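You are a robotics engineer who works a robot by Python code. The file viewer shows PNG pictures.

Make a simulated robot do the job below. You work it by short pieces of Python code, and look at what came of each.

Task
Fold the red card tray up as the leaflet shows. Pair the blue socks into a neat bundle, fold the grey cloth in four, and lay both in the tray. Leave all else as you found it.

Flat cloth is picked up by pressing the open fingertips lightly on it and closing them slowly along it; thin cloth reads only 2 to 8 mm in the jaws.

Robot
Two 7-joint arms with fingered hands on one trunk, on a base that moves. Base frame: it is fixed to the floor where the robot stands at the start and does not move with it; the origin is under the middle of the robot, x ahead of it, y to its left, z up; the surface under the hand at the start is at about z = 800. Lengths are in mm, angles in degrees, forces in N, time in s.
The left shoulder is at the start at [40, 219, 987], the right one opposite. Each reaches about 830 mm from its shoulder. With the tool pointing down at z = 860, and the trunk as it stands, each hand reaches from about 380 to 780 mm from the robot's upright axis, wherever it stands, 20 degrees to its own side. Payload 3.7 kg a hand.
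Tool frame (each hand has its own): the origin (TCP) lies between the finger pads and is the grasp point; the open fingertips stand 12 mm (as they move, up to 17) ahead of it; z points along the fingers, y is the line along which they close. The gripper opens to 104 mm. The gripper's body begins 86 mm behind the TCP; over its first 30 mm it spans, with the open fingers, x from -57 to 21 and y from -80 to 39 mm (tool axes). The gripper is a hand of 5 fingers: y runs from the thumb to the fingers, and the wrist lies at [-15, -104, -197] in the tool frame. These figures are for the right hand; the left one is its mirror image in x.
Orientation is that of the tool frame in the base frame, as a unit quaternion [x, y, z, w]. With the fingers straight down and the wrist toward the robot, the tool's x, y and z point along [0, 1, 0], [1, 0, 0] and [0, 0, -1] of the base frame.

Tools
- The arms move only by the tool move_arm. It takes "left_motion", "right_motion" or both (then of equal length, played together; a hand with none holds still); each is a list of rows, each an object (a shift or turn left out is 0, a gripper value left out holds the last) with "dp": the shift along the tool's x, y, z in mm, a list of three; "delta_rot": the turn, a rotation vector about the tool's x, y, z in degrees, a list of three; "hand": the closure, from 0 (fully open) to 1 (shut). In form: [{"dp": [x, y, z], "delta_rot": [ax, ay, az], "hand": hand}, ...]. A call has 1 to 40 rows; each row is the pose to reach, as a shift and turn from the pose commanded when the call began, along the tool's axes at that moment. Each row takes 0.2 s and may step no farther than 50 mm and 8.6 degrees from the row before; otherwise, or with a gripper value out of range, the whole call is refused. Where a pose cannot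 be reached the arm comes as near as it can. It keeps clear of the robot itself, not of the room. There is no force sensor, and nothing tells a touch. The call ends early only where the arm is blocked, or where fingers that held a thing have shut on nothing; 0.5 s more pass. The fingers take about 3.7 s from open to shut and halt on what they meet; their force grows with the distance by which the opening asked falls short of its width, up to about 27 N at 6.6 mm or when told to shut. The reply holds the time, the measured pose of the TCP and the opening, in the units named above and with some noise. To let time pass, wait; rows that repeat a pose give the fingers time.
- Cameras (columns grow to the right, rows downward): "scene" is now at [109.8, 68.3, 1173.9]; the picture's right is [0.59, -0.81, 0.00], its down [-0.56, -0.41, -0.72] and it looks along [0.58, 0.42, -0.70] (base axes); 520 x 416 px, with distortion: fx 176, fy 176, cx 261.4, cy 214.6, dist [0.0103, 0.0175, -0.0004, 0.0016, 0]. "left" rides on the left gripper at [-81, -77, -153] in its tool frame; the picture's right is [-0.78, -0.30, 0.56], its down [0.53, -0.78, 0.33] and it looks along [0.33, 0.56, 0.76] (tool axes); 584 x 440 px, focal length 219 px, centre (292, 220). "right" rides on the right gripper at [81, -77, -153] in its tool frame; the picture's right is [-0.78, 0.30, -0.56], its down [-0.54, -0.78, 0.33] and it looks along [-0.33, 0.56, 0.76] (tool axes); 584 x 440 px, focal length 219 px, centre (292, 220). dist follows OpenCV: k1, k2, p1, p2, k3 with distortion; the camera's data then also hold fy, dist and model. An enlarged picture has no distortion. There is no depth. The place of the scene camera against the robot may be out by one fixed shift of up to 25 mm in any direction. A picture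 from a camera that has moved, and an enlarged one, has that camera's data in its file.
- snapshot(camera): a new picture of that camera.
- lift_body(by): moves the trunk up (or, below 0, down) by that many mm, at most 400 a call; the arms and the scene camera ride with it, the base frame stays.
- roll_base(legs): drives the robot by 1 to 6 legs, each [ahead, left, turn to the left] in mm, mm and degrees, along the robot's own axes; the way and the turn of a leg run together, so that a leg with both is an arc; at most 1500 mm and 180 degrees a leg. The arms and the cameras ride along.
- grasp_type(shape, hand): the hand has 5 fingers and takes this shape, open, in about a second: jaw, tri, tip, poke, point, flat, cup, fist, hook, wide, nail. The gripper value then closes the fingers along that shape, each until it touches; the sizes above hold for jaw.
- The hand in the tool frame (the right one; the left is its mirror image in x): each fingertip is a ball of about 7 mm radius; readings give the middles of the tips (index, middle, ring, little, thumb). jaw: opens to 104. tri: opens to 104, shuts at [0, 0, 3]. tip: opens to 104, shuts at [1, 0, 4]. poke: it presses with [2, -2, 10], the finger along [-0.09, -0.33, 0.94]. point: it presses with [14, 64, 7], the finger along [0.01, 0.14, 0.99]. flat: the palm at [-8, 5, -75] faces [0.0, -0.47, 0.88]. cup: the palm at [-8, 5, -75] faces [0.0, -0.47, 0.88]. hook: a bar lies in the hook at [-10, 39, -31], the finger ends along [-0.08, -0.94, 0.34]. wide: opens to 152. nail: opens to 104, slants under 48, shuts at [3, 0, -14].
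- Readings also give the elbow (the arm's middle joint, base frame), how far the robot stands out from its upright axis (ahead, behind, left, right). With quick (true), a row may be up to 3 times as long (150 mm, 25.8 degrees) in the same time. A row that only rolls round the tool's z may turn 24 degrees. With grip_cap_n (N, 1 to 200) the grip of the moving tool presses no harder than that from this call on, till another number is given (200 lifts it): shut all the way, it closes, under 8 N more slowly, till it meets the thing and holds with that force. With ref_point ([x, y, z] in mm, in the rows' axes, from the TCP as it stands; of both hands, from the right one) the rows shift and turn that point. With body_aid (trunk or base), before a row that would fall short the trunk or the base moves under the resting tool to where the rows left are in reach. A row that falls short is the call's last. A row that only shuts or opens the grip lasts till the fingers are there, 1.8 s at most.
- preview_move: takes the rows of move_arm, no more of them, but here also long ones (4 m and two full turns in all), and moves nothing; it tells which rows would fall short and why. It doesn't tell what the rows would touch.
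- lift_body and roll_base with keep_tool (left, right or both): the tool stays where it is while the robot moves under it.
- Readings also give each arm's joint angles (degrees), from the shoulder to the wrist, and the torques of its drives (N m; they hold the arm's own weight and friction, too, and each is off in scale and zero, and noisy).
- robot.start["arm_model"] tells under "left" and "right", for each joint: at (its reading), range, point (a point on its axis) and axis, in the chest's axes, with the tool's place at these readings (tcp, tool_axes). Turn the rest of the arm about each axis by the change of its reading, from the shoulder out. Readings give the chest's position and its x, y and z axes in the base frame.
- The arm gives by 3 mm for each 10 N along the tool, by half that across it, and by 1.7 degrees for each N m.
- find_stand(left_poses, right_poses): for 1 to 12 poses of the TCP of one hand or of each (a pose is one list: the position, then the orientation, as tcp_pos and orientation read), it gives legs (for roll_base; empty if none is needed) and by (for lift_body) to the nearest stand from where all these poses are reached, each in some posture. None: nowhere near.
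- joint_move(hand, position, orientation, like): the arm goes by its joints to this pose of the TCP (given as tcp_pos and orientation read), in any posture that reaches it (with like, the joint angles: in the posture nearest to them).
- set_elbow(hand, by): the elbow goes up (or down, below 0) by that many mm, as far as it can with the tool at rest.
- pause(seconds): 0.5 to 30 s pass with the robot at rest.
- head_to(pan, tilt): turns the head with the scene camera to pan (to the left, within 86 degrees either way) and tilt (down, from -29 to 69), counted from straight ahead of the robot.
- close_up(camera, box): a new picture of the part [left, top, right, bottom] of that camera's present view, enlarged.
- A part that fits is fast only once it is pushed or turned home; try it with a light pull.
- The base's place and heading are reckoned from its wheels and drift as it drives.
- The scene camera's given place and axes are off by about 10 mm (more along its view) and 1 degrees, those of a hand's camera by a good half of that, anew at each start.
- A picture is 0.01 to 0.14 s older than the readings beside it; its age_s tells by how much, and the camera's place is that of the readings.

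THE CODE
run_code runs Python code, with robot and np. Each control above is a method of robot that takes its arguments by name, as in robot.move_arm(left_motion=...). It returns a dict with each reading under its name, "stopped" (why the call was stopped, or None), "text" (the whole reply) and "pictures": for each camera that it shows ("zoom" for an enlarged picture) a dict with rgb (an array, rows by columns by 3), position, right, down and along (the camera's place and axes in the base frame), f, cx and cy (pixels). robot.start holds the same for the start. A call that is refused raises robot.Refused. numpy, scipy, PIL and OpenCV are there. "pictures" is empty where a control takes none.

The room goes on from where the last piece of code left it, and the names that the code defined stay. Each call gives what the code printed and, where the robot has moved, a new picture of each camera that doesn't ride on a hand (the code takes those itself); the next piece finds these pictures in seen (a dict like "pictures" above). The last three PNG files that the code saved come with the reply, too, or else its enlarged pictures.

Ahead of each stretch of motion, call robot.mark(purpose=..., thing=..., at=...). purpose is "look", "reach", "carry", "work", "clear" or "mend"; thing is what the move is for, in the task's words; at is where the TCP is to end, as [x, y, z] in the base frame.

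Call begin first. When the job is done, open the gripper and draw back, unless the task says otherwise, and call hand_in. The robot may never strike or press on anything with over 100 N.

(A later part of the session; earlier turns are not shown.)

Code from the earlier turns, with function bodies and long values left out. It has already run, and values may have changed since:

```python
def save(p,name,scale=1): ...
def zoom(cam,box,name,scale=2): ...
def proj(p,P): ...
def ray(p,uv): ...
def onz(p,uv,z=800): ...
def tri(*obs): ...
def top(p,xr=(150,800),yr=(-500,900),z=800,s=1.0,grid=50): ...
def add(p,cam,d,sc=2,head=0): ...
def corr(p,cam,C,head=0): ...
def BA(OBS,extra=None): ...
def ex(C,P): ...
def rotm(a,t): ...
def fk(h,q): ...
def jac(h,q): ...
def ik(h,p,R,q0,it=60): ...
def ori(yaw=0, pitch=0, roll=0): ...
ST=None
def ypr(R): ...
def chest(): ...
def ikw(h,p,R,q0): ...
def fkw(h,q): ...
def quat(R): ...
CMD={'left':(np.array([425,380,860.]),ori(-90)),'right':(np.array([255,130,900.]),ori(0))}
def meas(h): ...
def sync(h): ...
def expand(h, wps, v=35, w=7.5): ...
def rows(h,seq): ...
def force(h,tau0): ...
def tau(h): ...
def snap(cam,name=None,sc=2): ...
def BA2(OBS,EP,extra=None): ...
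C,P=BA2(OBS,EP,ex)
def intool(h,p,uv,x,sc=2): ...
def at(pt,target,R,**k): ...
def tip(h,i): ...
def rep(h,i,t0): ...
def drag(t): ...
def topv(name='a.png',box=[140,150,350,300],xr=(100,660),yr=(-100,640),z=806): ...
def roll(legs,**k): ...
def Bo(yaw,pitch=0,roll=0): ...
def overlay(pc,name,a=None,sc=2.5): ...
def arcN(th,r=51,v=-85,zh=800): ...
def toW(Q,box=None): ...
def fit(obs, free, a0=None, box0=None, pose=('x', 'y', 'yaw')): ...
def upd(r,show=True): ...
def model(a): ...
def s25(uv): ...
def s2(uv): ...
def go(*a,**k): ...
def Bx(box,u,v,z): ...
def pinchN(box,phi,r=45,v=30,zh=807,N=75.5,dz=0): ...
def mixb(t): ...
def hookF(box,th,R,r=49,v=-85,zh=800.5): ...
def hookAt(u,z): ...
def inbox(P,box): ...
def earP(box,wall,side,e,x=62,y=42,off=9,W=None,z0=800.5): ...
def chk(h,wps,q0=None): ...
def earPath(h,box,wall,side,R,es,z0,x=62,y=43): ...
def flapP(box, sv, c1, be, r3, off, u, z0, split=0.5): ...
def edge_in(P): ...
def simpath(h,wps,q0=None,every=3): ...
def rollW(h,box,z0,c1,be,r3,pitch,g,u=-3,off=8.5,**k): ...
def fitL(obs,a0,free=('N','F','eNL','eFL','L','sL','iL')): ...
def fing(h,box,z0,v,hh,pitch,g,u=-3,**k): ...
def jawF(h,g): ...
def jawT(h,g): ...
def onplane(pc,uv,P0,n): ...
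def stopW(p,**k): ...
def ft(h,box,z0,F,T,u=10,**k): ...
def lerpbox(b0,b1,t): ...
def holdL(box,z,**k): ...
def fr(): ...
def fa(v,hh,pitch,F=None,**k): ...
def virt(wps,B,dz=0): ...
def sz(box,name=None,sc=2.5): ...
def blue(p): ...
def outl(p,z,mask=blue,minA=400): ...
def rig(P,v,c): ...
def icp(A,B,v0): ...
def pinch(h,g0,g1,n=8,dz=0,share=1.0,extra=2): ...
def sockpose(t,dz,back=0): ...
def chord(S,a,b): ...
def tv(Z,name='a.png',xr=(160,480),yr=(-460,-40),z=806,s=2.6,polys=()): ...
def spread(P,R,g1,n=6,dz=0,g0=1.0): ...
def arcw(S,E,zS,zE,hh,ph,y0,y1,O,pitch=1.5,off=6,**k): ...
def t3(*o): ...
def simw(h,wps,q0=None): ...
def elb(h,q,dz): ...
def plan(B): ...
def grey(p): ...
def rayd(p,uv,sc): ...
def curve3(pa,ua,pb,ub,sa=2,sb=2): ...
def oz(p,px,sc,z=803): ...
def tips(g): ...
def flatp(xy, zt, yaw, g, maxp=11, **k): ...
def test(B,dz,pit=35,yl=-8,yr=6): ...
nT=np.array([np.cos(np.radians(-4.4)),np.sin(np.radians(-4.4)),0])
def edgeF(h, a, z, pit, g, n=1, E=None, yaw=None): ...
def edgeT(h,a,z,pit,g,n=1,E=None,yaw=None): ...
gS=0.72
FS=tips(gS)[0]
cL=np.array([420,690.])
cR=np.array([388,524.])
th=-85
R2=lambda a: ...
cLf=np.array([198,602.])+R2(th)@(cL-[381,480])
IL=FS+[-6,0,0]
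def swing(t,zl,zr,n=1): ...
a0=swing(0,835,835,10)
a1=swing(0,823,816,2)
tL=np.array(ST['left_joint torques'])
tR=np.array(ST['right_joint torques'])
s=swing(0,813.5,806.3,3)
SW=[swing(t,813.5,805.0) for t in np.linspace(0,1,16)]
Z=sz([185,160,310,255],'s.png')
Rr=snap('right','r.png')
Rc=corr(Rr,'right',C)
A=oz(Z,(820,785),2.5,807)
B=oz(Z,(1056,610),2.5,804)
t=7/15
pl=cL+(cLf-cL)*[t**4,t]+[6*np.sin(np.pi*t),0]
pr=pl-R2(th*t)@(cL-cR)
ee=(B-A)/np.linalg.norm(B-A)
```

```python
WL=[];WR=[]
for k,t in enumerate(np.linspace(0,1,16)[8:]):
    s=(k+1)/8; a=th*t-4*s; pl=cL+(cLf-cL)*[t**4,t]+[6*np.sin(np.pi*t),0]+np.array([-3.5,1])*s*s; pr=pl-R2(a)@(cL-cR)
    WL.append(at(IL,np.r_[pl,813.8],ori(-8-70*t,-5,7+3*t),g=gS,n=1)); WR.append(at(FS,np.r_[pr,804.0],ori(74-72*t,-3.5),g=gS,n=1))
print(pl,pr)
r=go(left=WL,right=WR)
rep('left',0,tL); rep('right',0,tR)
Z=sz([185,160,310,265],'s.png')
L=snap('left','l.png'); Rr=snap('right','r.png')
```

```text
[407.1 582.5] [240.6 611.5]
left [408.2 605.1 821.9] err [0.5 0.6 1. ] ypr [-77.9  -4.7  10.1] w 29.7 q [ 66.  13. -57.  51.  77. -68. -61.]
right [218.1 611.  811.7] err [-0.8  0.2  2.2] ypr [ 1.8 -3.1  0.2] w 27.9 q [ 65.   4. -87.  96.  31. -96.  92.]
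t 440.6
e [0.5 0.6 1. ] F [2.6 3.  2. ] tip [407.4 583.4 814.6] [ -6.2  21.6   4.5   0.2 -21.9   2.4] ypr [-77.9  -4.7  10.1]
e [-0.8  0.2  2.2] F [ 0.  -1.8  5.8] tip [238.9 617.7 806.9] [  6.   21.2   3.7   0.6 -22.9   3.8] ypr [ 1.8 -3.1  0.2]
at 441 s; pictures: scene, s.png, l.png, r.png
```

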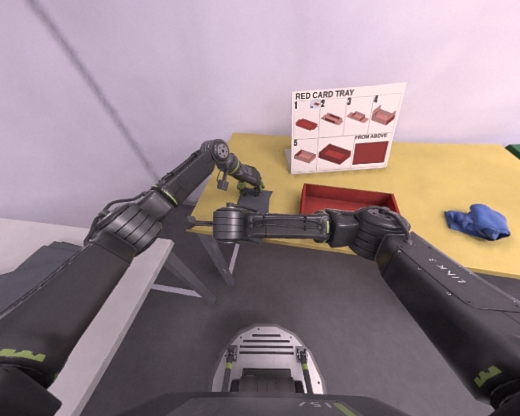

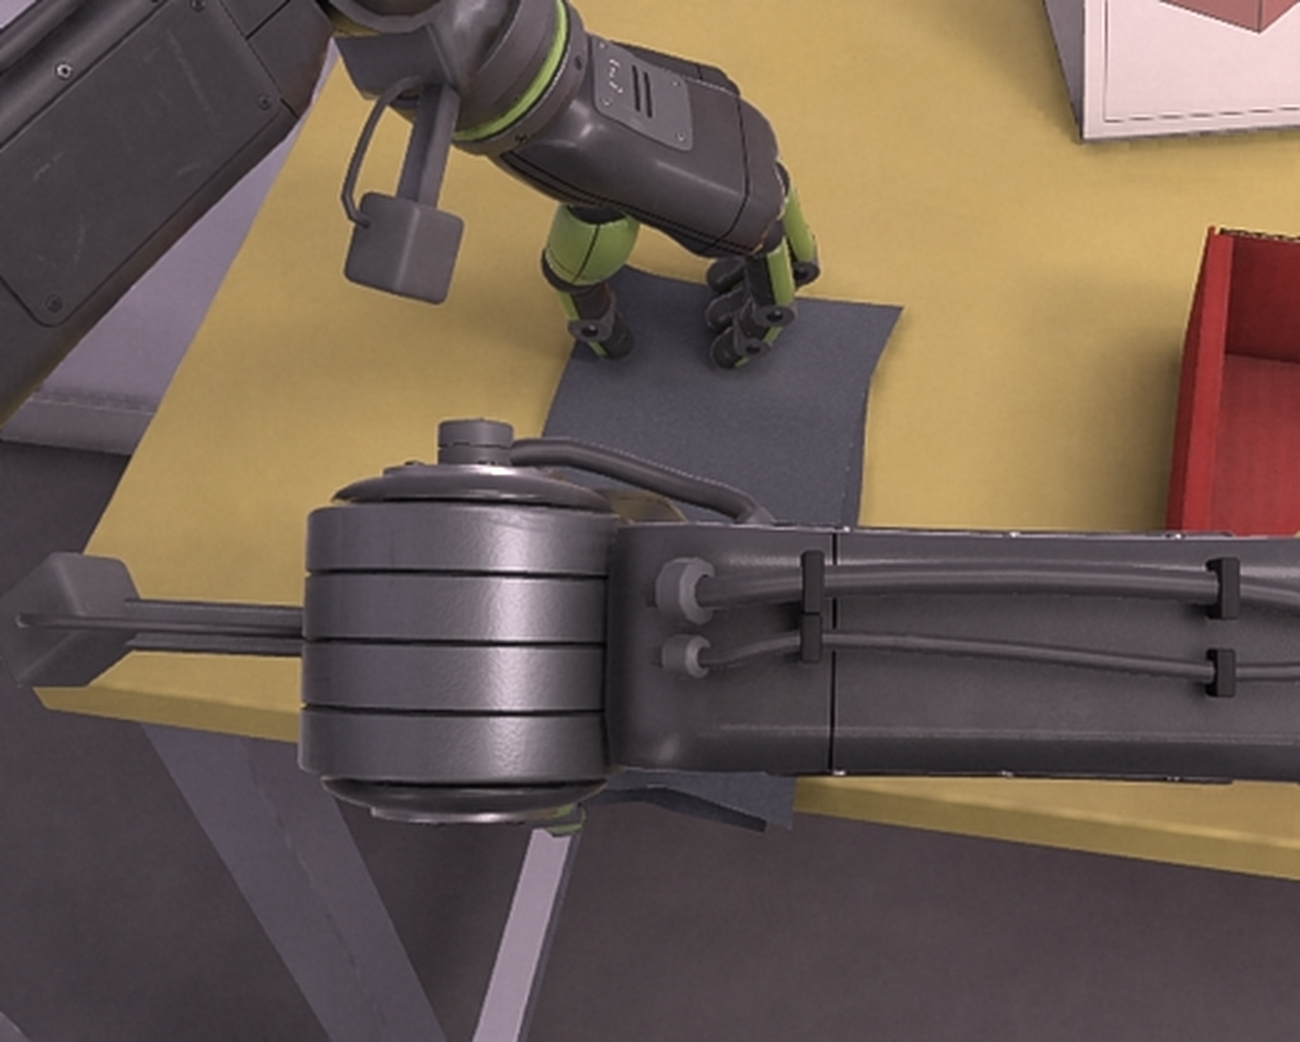

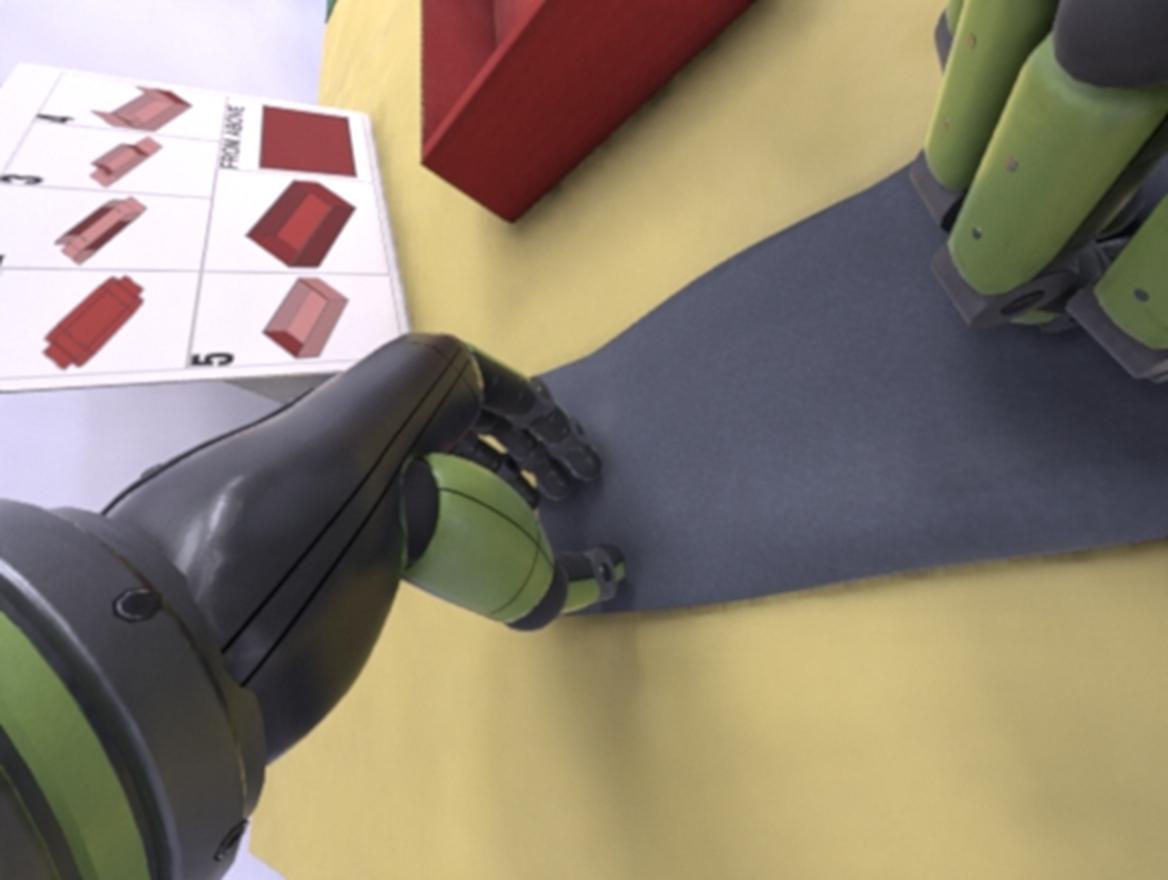

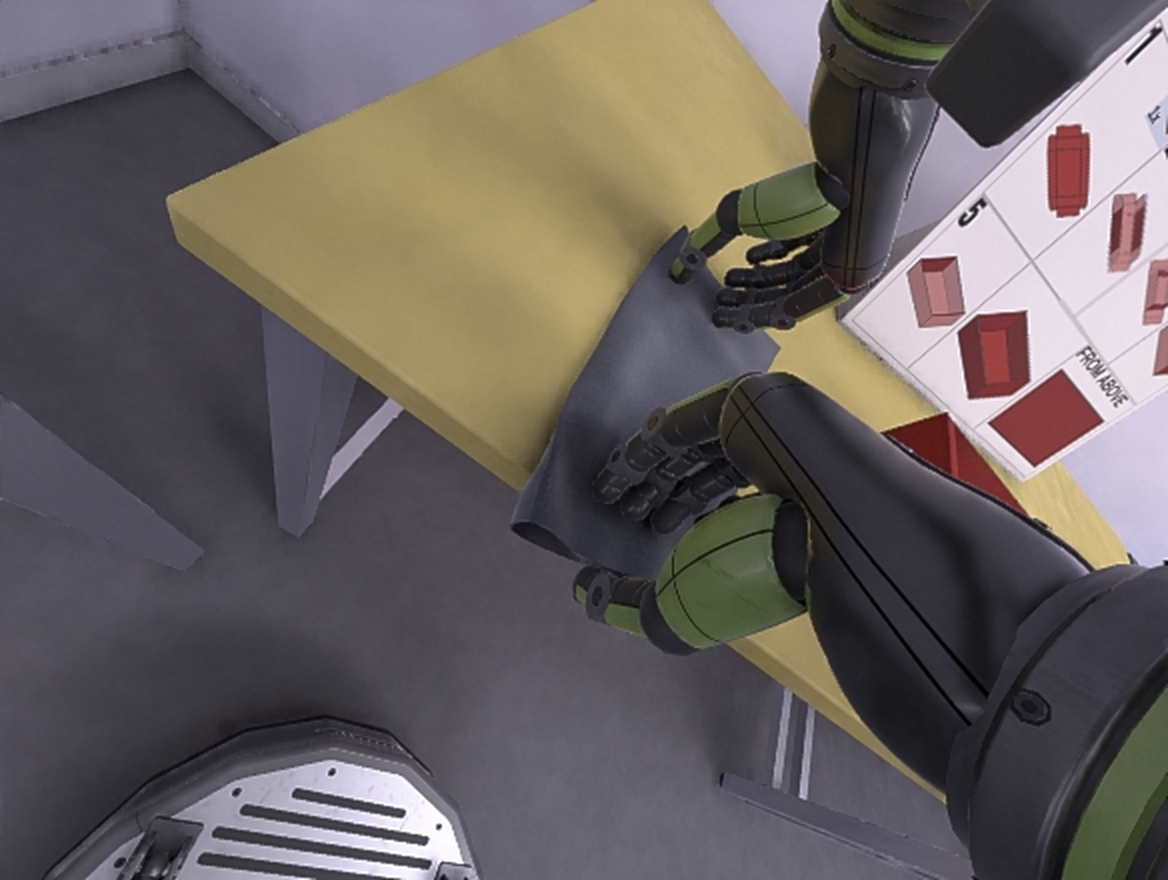

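```python
Rc=corr(Rr,'right',C); Lc=corr(L,'left',C)
zr=zoom('right',[240,215,350,310],'zr.png',2); zrc=corr(zr,'right',C)
for z in (803,798,790): print(z,'fold corner',oz(Rc,(510,527),2,z),'end pt',oz(Rc,(580,565),2,z),'| scene top',oz(Z,(792,829),2.5,z),'bot',oz(Z,(765,830),2.5,z),'mid',oz(Z,(655,805),2.5,z))
print('table edge R',[oz(Rc,p,2,797) for p in[(172,205),(530,468),(790,655)]])
print('far end',oz(Z,(903,308),2.5,806),t3((Z,(625,266),2.5),(Rc,(686,226),2)),'side at table edge',oz(Z,(796,780),2.5,804))
print([ (np.round(tip('right',i)),np.round((proj(zrc,tip('right',i))+0.5)*2)) for i in (0,1,2,4)])
Z5=sz([228,232,272,256],'s.png',2)
```

```text
803 fold corner [200.4 647.2] end pt [201.7 610.2] | scene top [200.3 534.7] bot [199.2 543.5] mid [205.7 580.7]
798 fold corner [202.1 645.6] end pt [203.5 607.6] | scene top [202.9 535.1] bot [201.9 543.9] mid [208.4 581.5]
790 fold corner [204.9 643.1] end pt [206.3 603.3] | scene top [207.1 535.6] bot [206.1 544.6] mid [212.7 582.7]
table edge R [array([241.1, 811.3]), array([231.4, 649. ]), array([222. , 454.8])]
far end [438.2 509.8] [453. 628. 811.] side at table edge [218.  534.9]
[(array([239., 618., 807.]), array([623., 252.])), (array([240., 601., 807.]), array([747., 328.])), (array([241., 584., 811.]), array([889., 395.])), (array([195., 611., 809.]), array([542., 683.]))]
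at 441 s; pictures: zr.png, s.png
```

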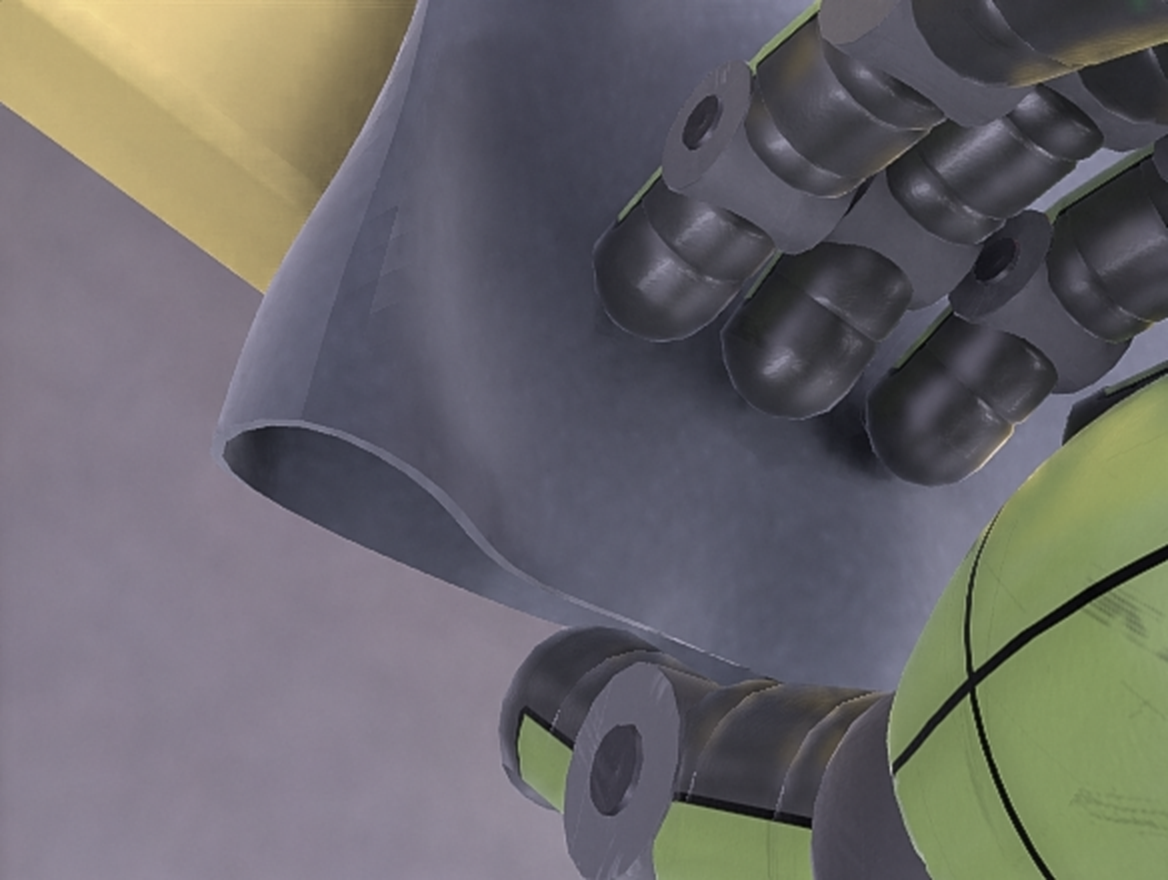

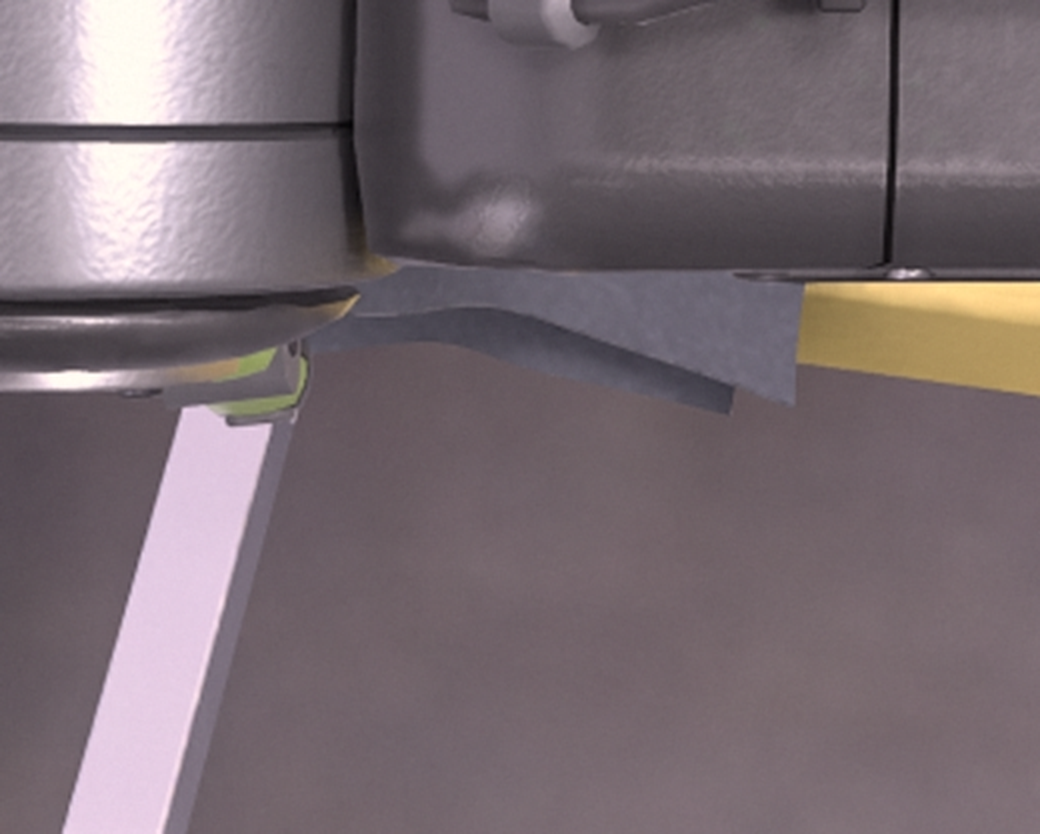

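```python
def spheres(h,p,R,g):
    s=1 if h=='right' else -1; Fy=np.interp(g,[0,1],[59,7])
    pts=[((81,-77,-153),22),((55,-82,-160),10),((30,-88,-165),12),((-15,-104,-197),50),((-15,-65,-160),40),((-15,-25,-125),38),((-2,10,-98),26),((-34,10,-98),24),
         ((6,Fy,4),8),((8,Fy+5,-12),11),((10,0.5*Fy+22,-44),12),((-11,0.5*Fy+28,-44),12),((0,-Fy,3),8),((0,-Fy*0.8-18,-17),12),((0,-52,-65),20)]
    return [(p+R@(np.array(q,float)*[s,1,1]),r_) for q,r_ in pts]
def gap(WL,WR):
    a=expand('left',WL); b=expand('right',WR); n=max(len(a),len(b)); a+=[a[-1]]*(n-len(a)); b+=[b[-1]]*(n-len(b)); out=[]
    for x,y in zip(a,b):
        A=spheres('left',*x); B=spheres('right',*y)
        out.append(min((round(np.linalg.norm(p-q)-r1-r2),i,j) for i,(p,r1) in enumerate(A) for j,(q,r2) in enumerate(B)))
    print(len(expand('left',WL)),len(expand('right',WR)),out)
lat=np.array([-nT[1],nT[0],0])
EE={'left':np.array([227.7,634,804.5]),'right':np.array([223.4,562,797.5])}
YW={'left':-15,'right':6}; RO={'left':-14,'right':24}
def tipsx(g):
    if g<0.4: return np.array([0,59-51.2*g,3.6]),np.array([0,-60+52.5*g,2.8])
    F,T=tips(g)
    if g>0.88: T=np.array([0,np.interp(g,[0.88,1],[-14,-9]),2.5])
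    return F,T
def eF(h,a,z,pit,g,n=1,dl=0,yaw=None,ro=1):
    R=ori(YW[h] if yaw is None else yaw,pit,RO[h]*ro); F,T=tipsx(g); d=R@(F-T)
    return at(F,EE[h]+a*nT+[0,0,z]+lat*(d@lat+dl),R,g=g,n=n)
print('wrist offsets',ori(0,0,RO['left'])@[0,0,-197],ori(0,0,RO['right'])@[0,0,-197])
pl,Rl=CMD['left']; pr,Rq=CMD['right']
WL=[dict(p=pl+[-4.5,-8,0],R=Rl,n=2),dict(p=pl+[-3,-6,16],R=Rl,n=1),
    eF('left',150,55,0,0.6,n=5,dl=55,yaw=-48,ro=0),eF('left',70,55,8,0.45,n=4,dl=45,yaw=-24,ro=0.6),eF('left',25,40,20,0.38,n=3,dl=20,yaw=-16,ro=1),
    eF('left',20,28,32,0.38,n=2,dl=5),eF('left',30,24,38,0.38,n=1),eF('left',50,22,38,0.38,n=2)]
WR=[dict(p=pr+[-4,0,0],R=Rq,n=2),dict(p=pr+[-4,0,16],R=Rq,n=1),
    eF('right',12,26,0,0.5,n=5,dl=10,yaw=4,ro=0.4),eF('right',12,26,12,0.38,n=4,dl=0,ro=0.8),eF('right',16,24,24,0.38,n=3),
    eF('right',24,21,33,0.38,n=2),eF('right',34,19,38,0.38,n=1),eF('right',50,19,38,0.38,n=2)]
gap(WL,WR)
for h,Wh in(('left',WL),('right',WR)):
    for w in Wh[2:]: print(h,np.round(w['p']),'thumb',np.round([(w['p']+w['R']@tipsx(w['g'])[1]-EE[h])@v for v in (nT,lat,[0,0,1])],1))
    simpath(h,Wh,every=6)
r=go(left=WL,right=WR,preview=True)
```

```text
wrist offsets [  0.   47.7 191.1] [  0.  -80.1 180. ]
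20 20 [(38, 0, 6), (36, 0, 6), (38, 0, 6), (44, 0, 6), (54, 0, 6), (65, 0, 6), (79, 0, 6), (88, 0, 0), (78, 0, 0), (69, 0, 0), (63, 0, 0), (60, 0, 0), (52, 0, 0), (46, 0, 0), (39, 8, 9), (33, 8, 9), (27, 8, 8), (24, 8, 8), (23, 8, 8), (23, 8, 8)]
left [360. 659. 864.] thumb [108.8  55.   56.3]
left [266. 665. 858.] thumb [ 2.4 45.  46. ]
left [216. 648. 834.] thumb [-48.5  20.   13.5]
left [213. 635. 815.] thumb [-46.7   5.  -13.5]
left [225. 629. 807.] thumb [-32.1  -0.  -24.4]
left [245. 628. 805.] thumb [-12.1  -0.  -26.4]
0 [405. 601. 821.] [ 65.  13. -57.  51.  77. -68. -61.] elbow [  95.  789. 1018.] err 0.0
6 [369. 647. 858.] [ 61.  28. -54.  75.  72. -68. -26.] elbow [  56.  864. 1007.] err 0.0
12 [250. 659. 850.] [ 34.  50. -45. 118.  46. -53.  30.] elbow [-79. 952. 967.] err 0.0
18 [235. 629. 806.] [  2.  41. -34. 117.   2. -20.  44.] elbow [-181.  908.  892.] err 0.0
19 [245. 628. 805.] [  4.  40. -35. 115.   3. -20.  44.] elbow [-172.  906.  891.] err 0.0
right [204. 578. 828.] thumb [-54.5  10.   27.2]
right [197. 570. 819.] thumb [-64.7  -0.   10.2]
right [203. 569. 808.] thumb [-55.8  -0.   -7.7]
right [214. 567. 800.] thumb [-42.    0.  -21.7]
right [225. 566. 795.] thumb [-28.1  -0.  -29.4]
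right [241. 565. 795.] thumb [-12.1   0.  -29.4]
0 [217. 611. 810.] [ 64.   3. -87.  96.  31. -96.  91.] elbow [ 140.  300. 1001.] err 0.0
6 [206. 585. 827.] [ 63.  13. -86. 110.  27. -93.  95.] elbow [137. 246. 996.] err 0.0
12 [199. 570. 815.] [ 55.  25. -94. 121.  -2. -79. 106.] elbow [105. 180. 966.] err 0.0
18 [233. 566. 795.] [  48.   26. -101.  110.  -38.  -71.  117.] elbow [ 80. 169. 940.] err 0.0
19 [241. 565. 795.] [  49.   26. -101.  109.  -37.  -70.  118.] elbow [ 82. 169. 942.] err 0.0
every row is in reach
left fingertips at the last pose, as now bent (base frame): [[261.0, 617.0, 816.0], [268.0, 632.0, 813.0], [272.0, 649.0, 812.0], [274.0, 667.0, 820.0], [229.0, 632.0, 788.0]]
right fingertips at the last pose, as now bent (base frame): [[258.0, 574.0, 807.0], [265.0, 559.0, 802.0], [269.0, 543.0, 799.0], [269.0, 524.0, 804.0], [225.0, 565.0, 778.0]]
at 441 s; pictures: scene
```

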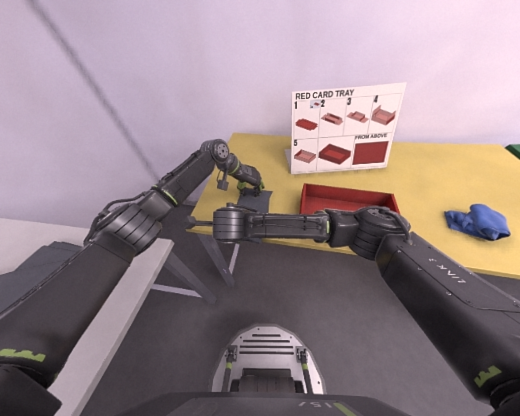

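```python
robot.mark(purpose='reach',thing='grey cloth',at=[241,565,795])
r=go(left=WL,right=WR)
print(ST['left_elbow'])
L=snap('left'); Rr=snap('right')
zl=zoom('left',[240,180,420,330],'zl.png',2); zr=zoom('right',[164,180,344,330],'zr.png',2)
Z=sz([195,170,305,265],'s.png')
```

```text
left [244.8 628.4 803.9] err [ 0.1  0.6 -1. ] ypr [-14.8  37.9 -14. ] w 63.3 q [  4.  40. -35. 115.   3. -20.  44.]
right [241.7 565.5 795.1] err [0.4 0.6 0.4] ypr [ 6.5 37.9 24. ] w 64.5 q [  49.   27. -100.  109.  -37.  -69.  118.]
t 445.1
[-172.0, 907.1, 890.9]
at 445 s; pictures: scene, zl.png, zr.png, s.png
```

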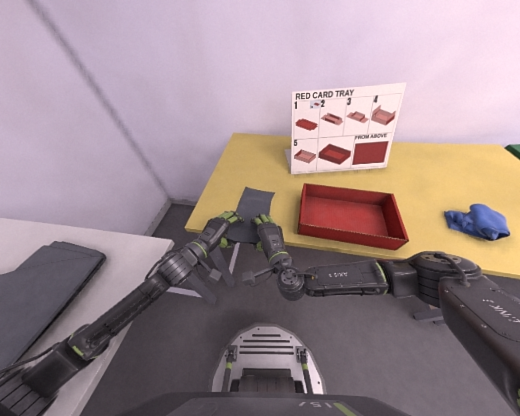

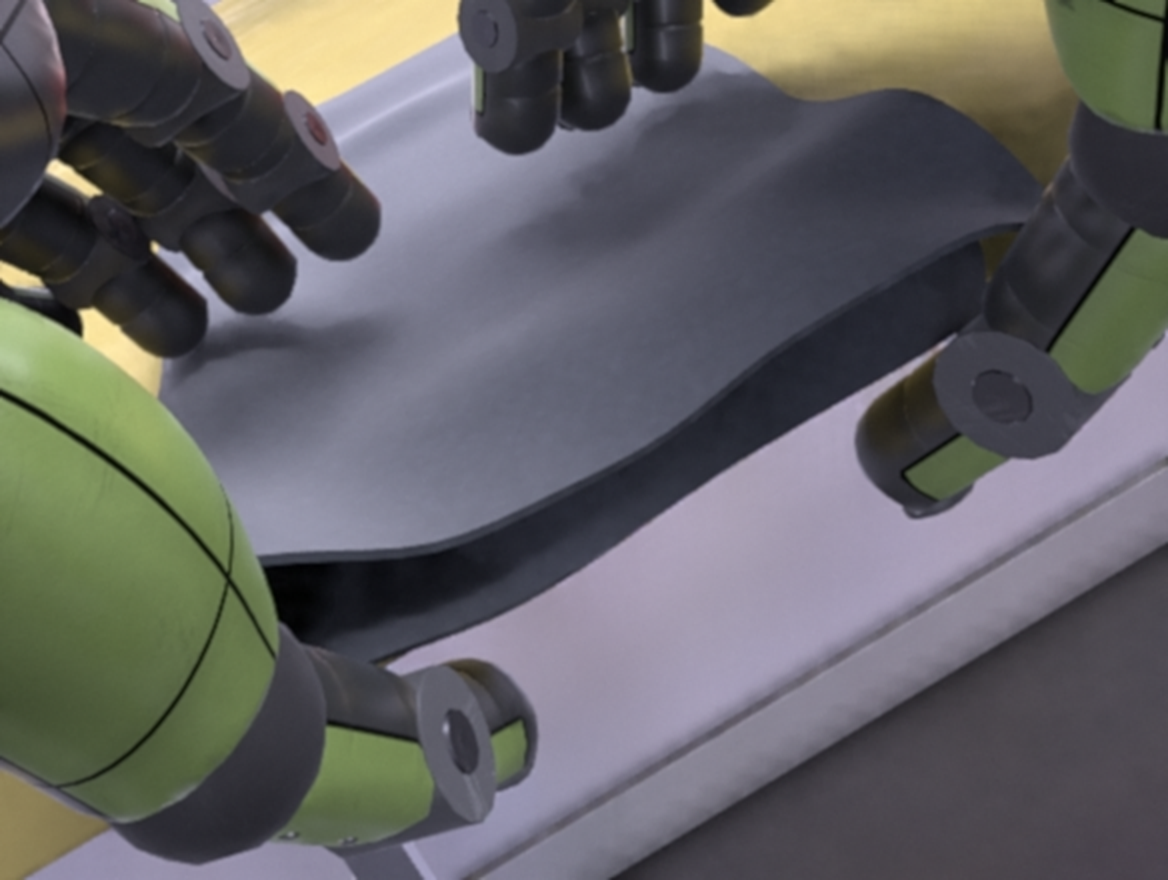

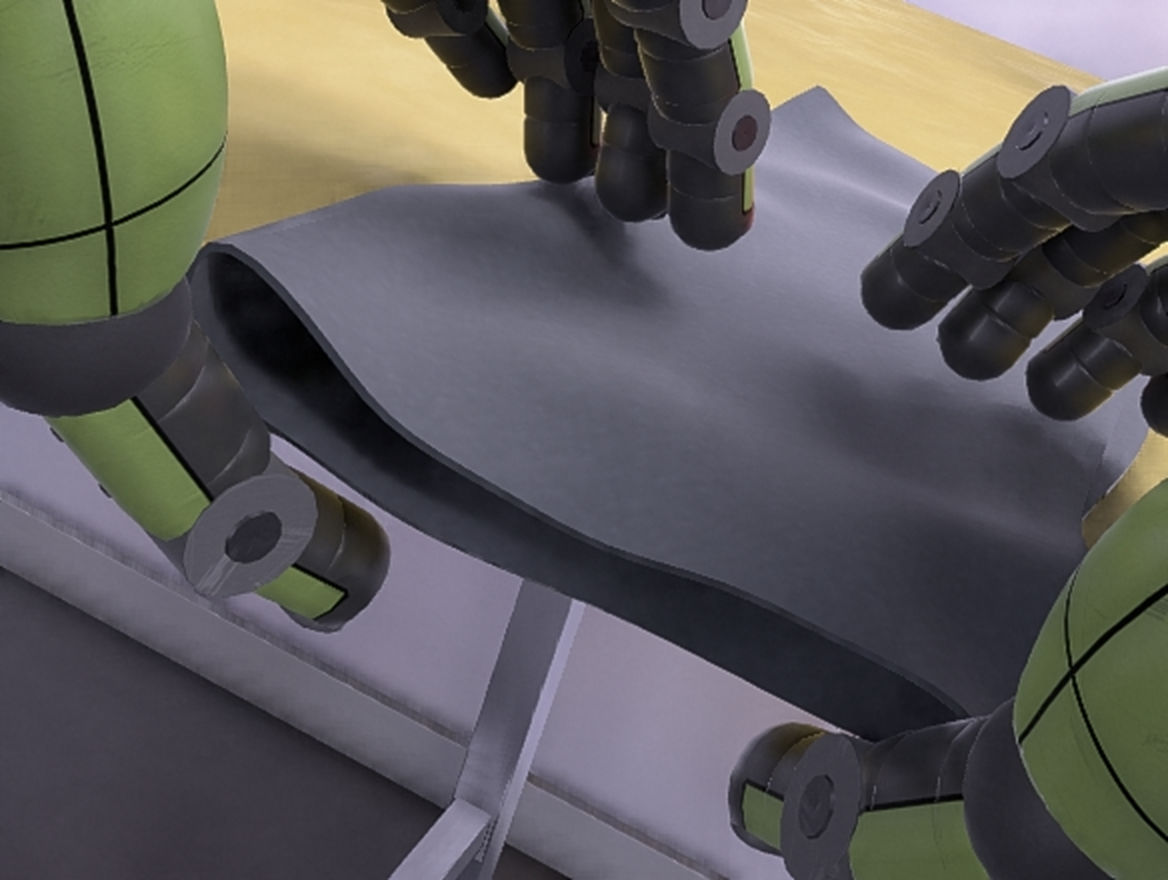

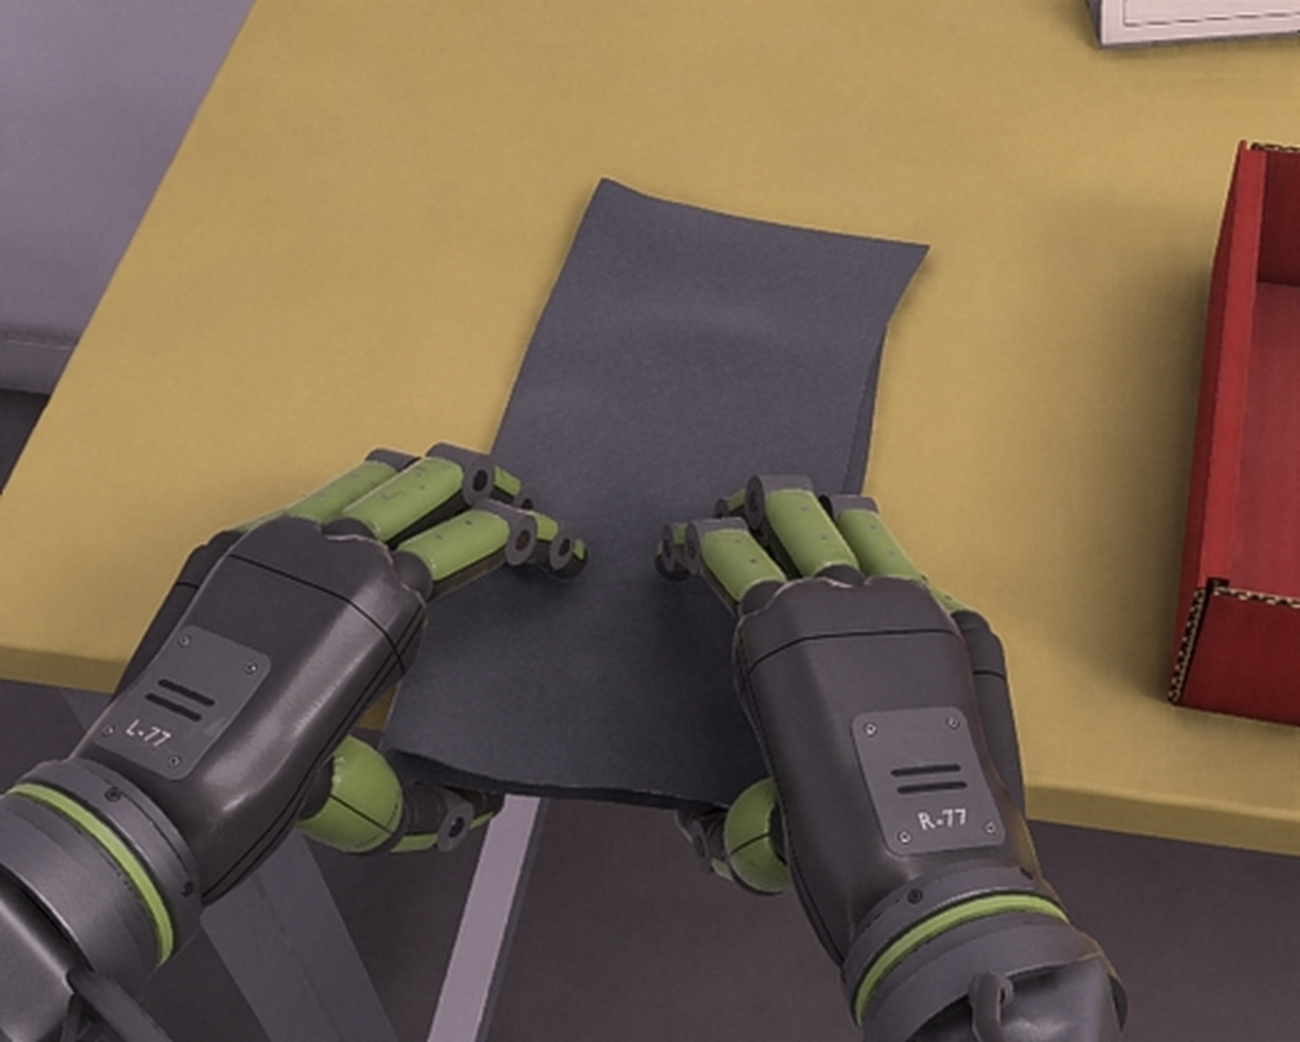

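```python
zlc=corr(zl,'left',C); zrc=corr(zr,'right',C)
def ona(p,px,sc,a,h):
    o,d=ray(p,(np.array(px,float)+0.5)/sc-0.5); s=(a-(o-EE[h])@nT)/(d@nT); P=o+s*d-EE[h]; return np.round([P@nT,P@lat,P[2]],1)
for a in(-15,-22,-28): print(a,'bot side',ona(zlc,(982,250),2,a,'right'),'bot edge',ona(zlc,(945,343),2,a,'right'),'top corner',ona(zlc,(1045,215),2,a,'right'))
print('r thumb by left cam',ona(zlc,(900,440),2,-12,'right'),'l thumb by right cam',ona(zrc,(335,570),2,-12,'left'))
P=t3((Z,(385,752),2.5),(zrc,(207,255),2))-EE['left']; print('fold corner',P@nT,P@lat,P[2])
P=t3((Z,(480,810),2.5),(zrc,(335,570),2))-EE['left']; print('l thumb',P@nT,P@lat,P[2])
for h in CMD:
    P=tip(h,4)-EE[h]; print(h,np.round([P@nT,P@lat,P[2]],1),[np.round(tip(h,i)[2]-EE[h][2],1) for i in range(4)])
```

```text
-15 bot side [-15.  -11.2   6.5] bot edge [-15.   -2.8  -2. ] top corner [-15.  -20.    6.4]
-22 bot side [-22.   -7.6  10.8] bot edge [-22.    0.4   2.7] top corner [-22.  -15.9  10.7]
-28 bot side [-28.   -4.4  14.5] bot edge [-28.    3.2   6.8] top corner [-28.  -12.4  14.3]
r thumb by left cam [-12.    5.8 -12.9] l thumb by right cam [-12.   -3.1 -40.5]
fold corner -24.167478038087452 18.199533106059622 4.5
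l thumb -17.417676630036024 -4.34908505452545 -36.5
left [-11.9   0.7 -27.7] [np.float64(22.4), np.float64(18.5), np.float64(18.6), np.float64(26.5)]
right [-11.3   0.1 -28.8] [np.float64(20.6), np.float64(15.5), np.float64(13.4), np.float64(17.2)]
at 445 s; pictures: none, as the robot has not moved
```

```python
def eT(h,a,z,g,dl=0,pit=38,n=1):
    R=ori(YW[h],pit,RO[h]); T=tipsx(g)[1]
    return at(T,EE[h]+a*nT+[0,0,z]+lat*dl,R,g=g,n=n)
prof=[(0.43,-12,-27.5),(0.48,-12,-25),(0.53,-12.5,-22),(0.58,-13,-19.5),(0.63,-13.5,-16.5),(0.68,-14,-13.5),(0.73,-14,-10.5),(0.78,-14,-7.5),(0.83,-13.5,-4.5),(0.88,-12.5,-1.5),(0.93,-11.5,1.5),(0.98,-10.5,4),(1.0,-10,5.5),(1.0,-10,5.5),(1.0,-10,5.5)]
WL=[eT('left',a,z+2.5-k*0.1,g,dl=min(3.5,k+1)) for k,(g,a,z) in enumerate(prof)]; WR=[eT('right',a-0.5,z,g,dl=0.5) for g,a,z in prof]
robot.mark(purpose='reach',thing='grey cloth',at=[218,562,810])
r=go(left=WL,right=WR,grip_cap_n=9)
print(ST['left_fingertips'],ST['right_fingertips'])
zl=zoom('left',[255,170,435,320],'zl.png',2); zr=zoom('right',[149,170,329,320],'zr.png',2)
Z=sz([195,170,305,265],'s.png')
```

```text
left [223.3 638.  818.1] err [-0.3  0.6 -0.5] ypr [-14.8  37.9 -14. ] w 1.5 q [  0.  43. -32. 121.   3. -21.  45.]
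right [217.8 563.6 811.4] err [-0.9  0.7  1.1] ypr [ 6.5 38.2 23.9] w 6.3 q [  48.   28. -100.  115.  -37.  -73.  114.]
t 448.6
[[-6.1, 5.2, 5.0], [10.9, 5.6, 4.1], [27.8, 1.7, 0.3], [42.9, 3.1, -11.5], [-0.1, -7.8, 2.3]] [[6.6, 8.0, 4.6], [-11.3, 8.2, 2.9], [-27.7, 6.5, 0.4], [-43.0, 5.8, -11.4], [0.8, -7.7, 0.8]]
at 449 s; pictures: scene, zl.png, zr.png, s.png
```

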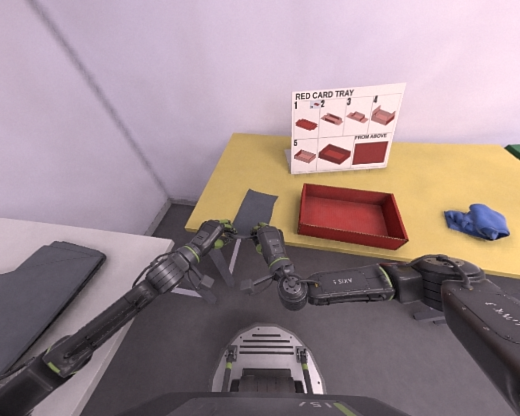

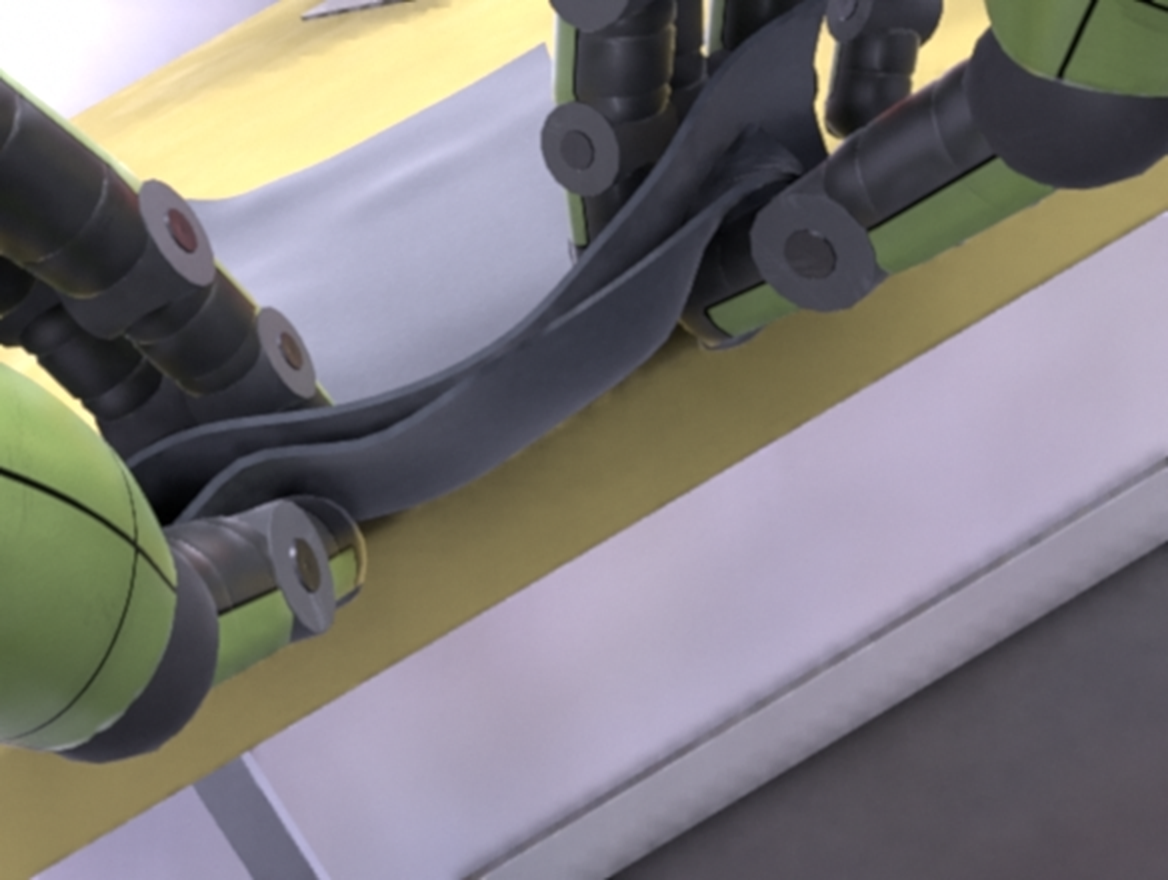

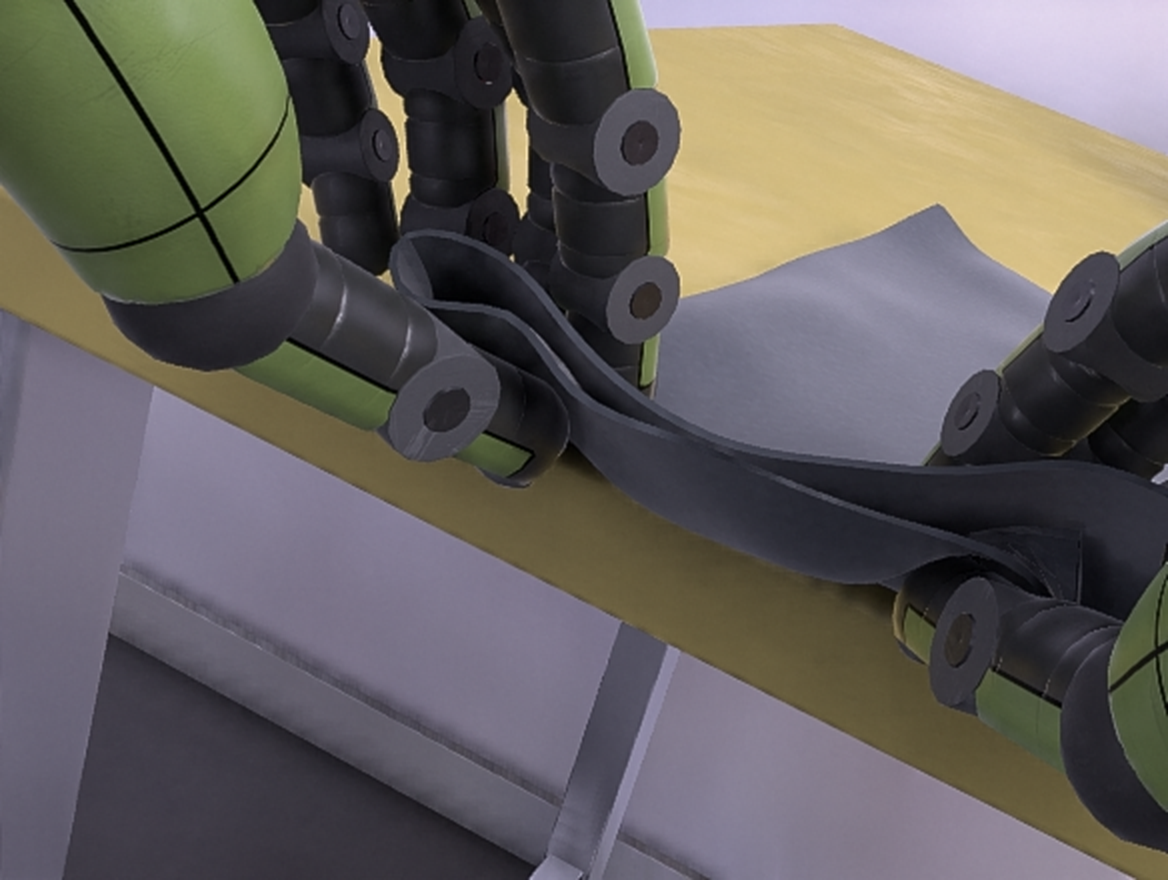

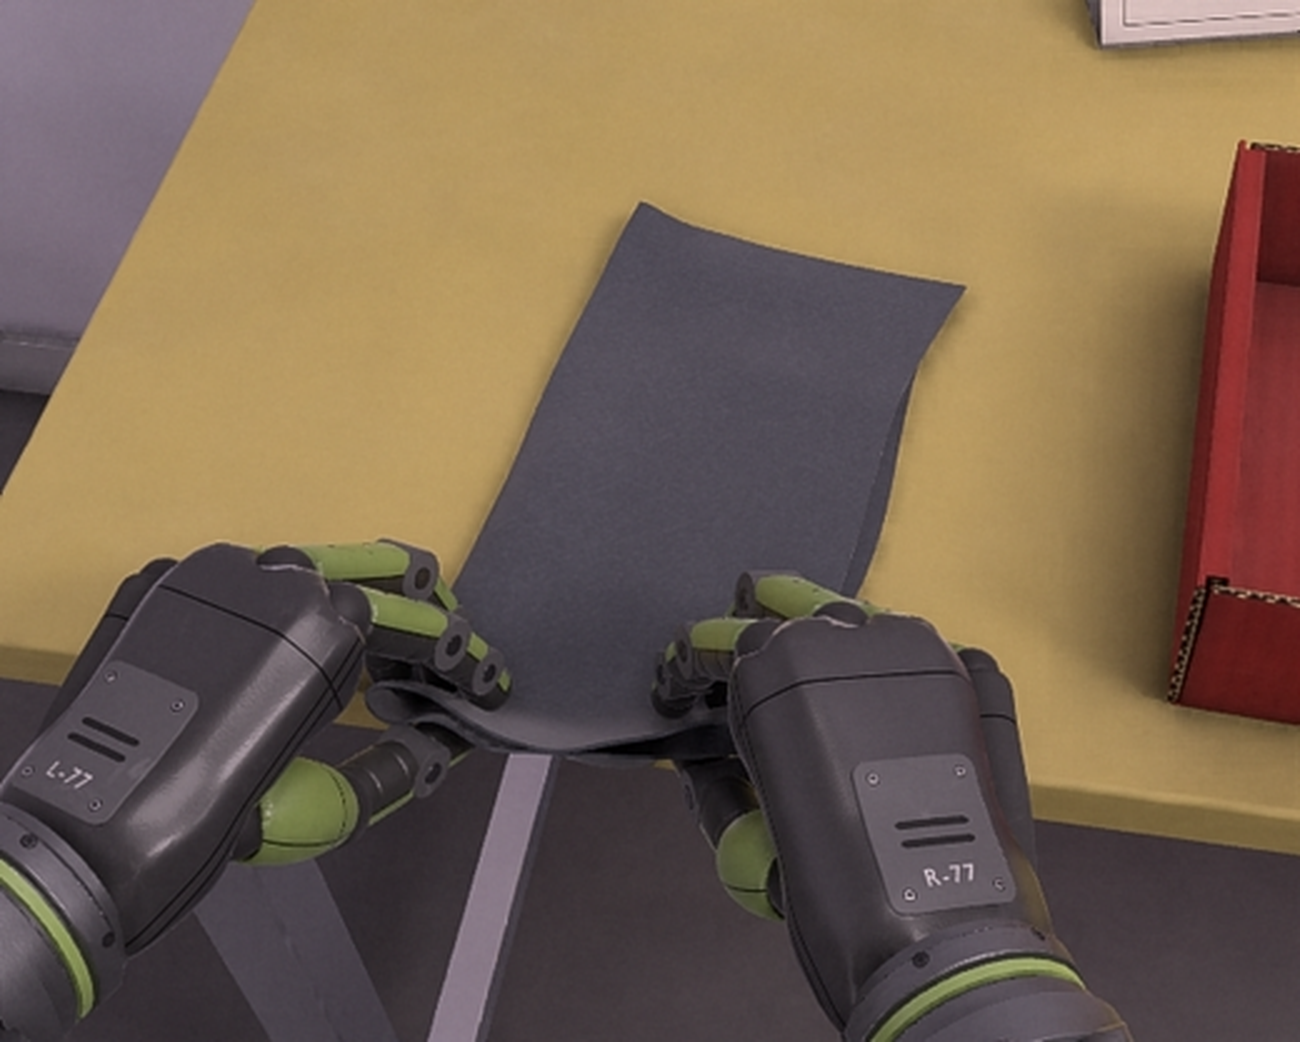

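```python
zr=zoom('right',[270,235,345,300],'zr.png',2); zl=zoom('left',[345,165,425,245],'zl.png',2)
A=oz(Z,(641,202),2.5,810); B=oz(Z,(966,287),2.5,806); print(A,B,np.linalg.norm(A-B))
GP=np.array([0,-1,3.5]); P0={h:meas(h)[0]+meas(h)[1]@GP for h in CMD}; print(P0)
ax=np.array([np.cos(np.radians(-13)),np.sin(np.radians(-13))])
print('left to far',(A-P0['left'][:2])@ax,'right to far',(B-P0['right'][:2])@ax)
tv(Z,'a.png',xr=(180,480),yr=(400,760),z=806,s=3)
```

```text
[442.4 607.4] [411.2 485.7] 125.63570352411769
{'left': array([224.3, 636.8, 814.8]), 'right': array([218.8, 565.1, 808.3])}
left to far 219.09839766369157 right to far 205.3175037942521
at 449 s; pictures: zr.png, zl.png, a.png
```

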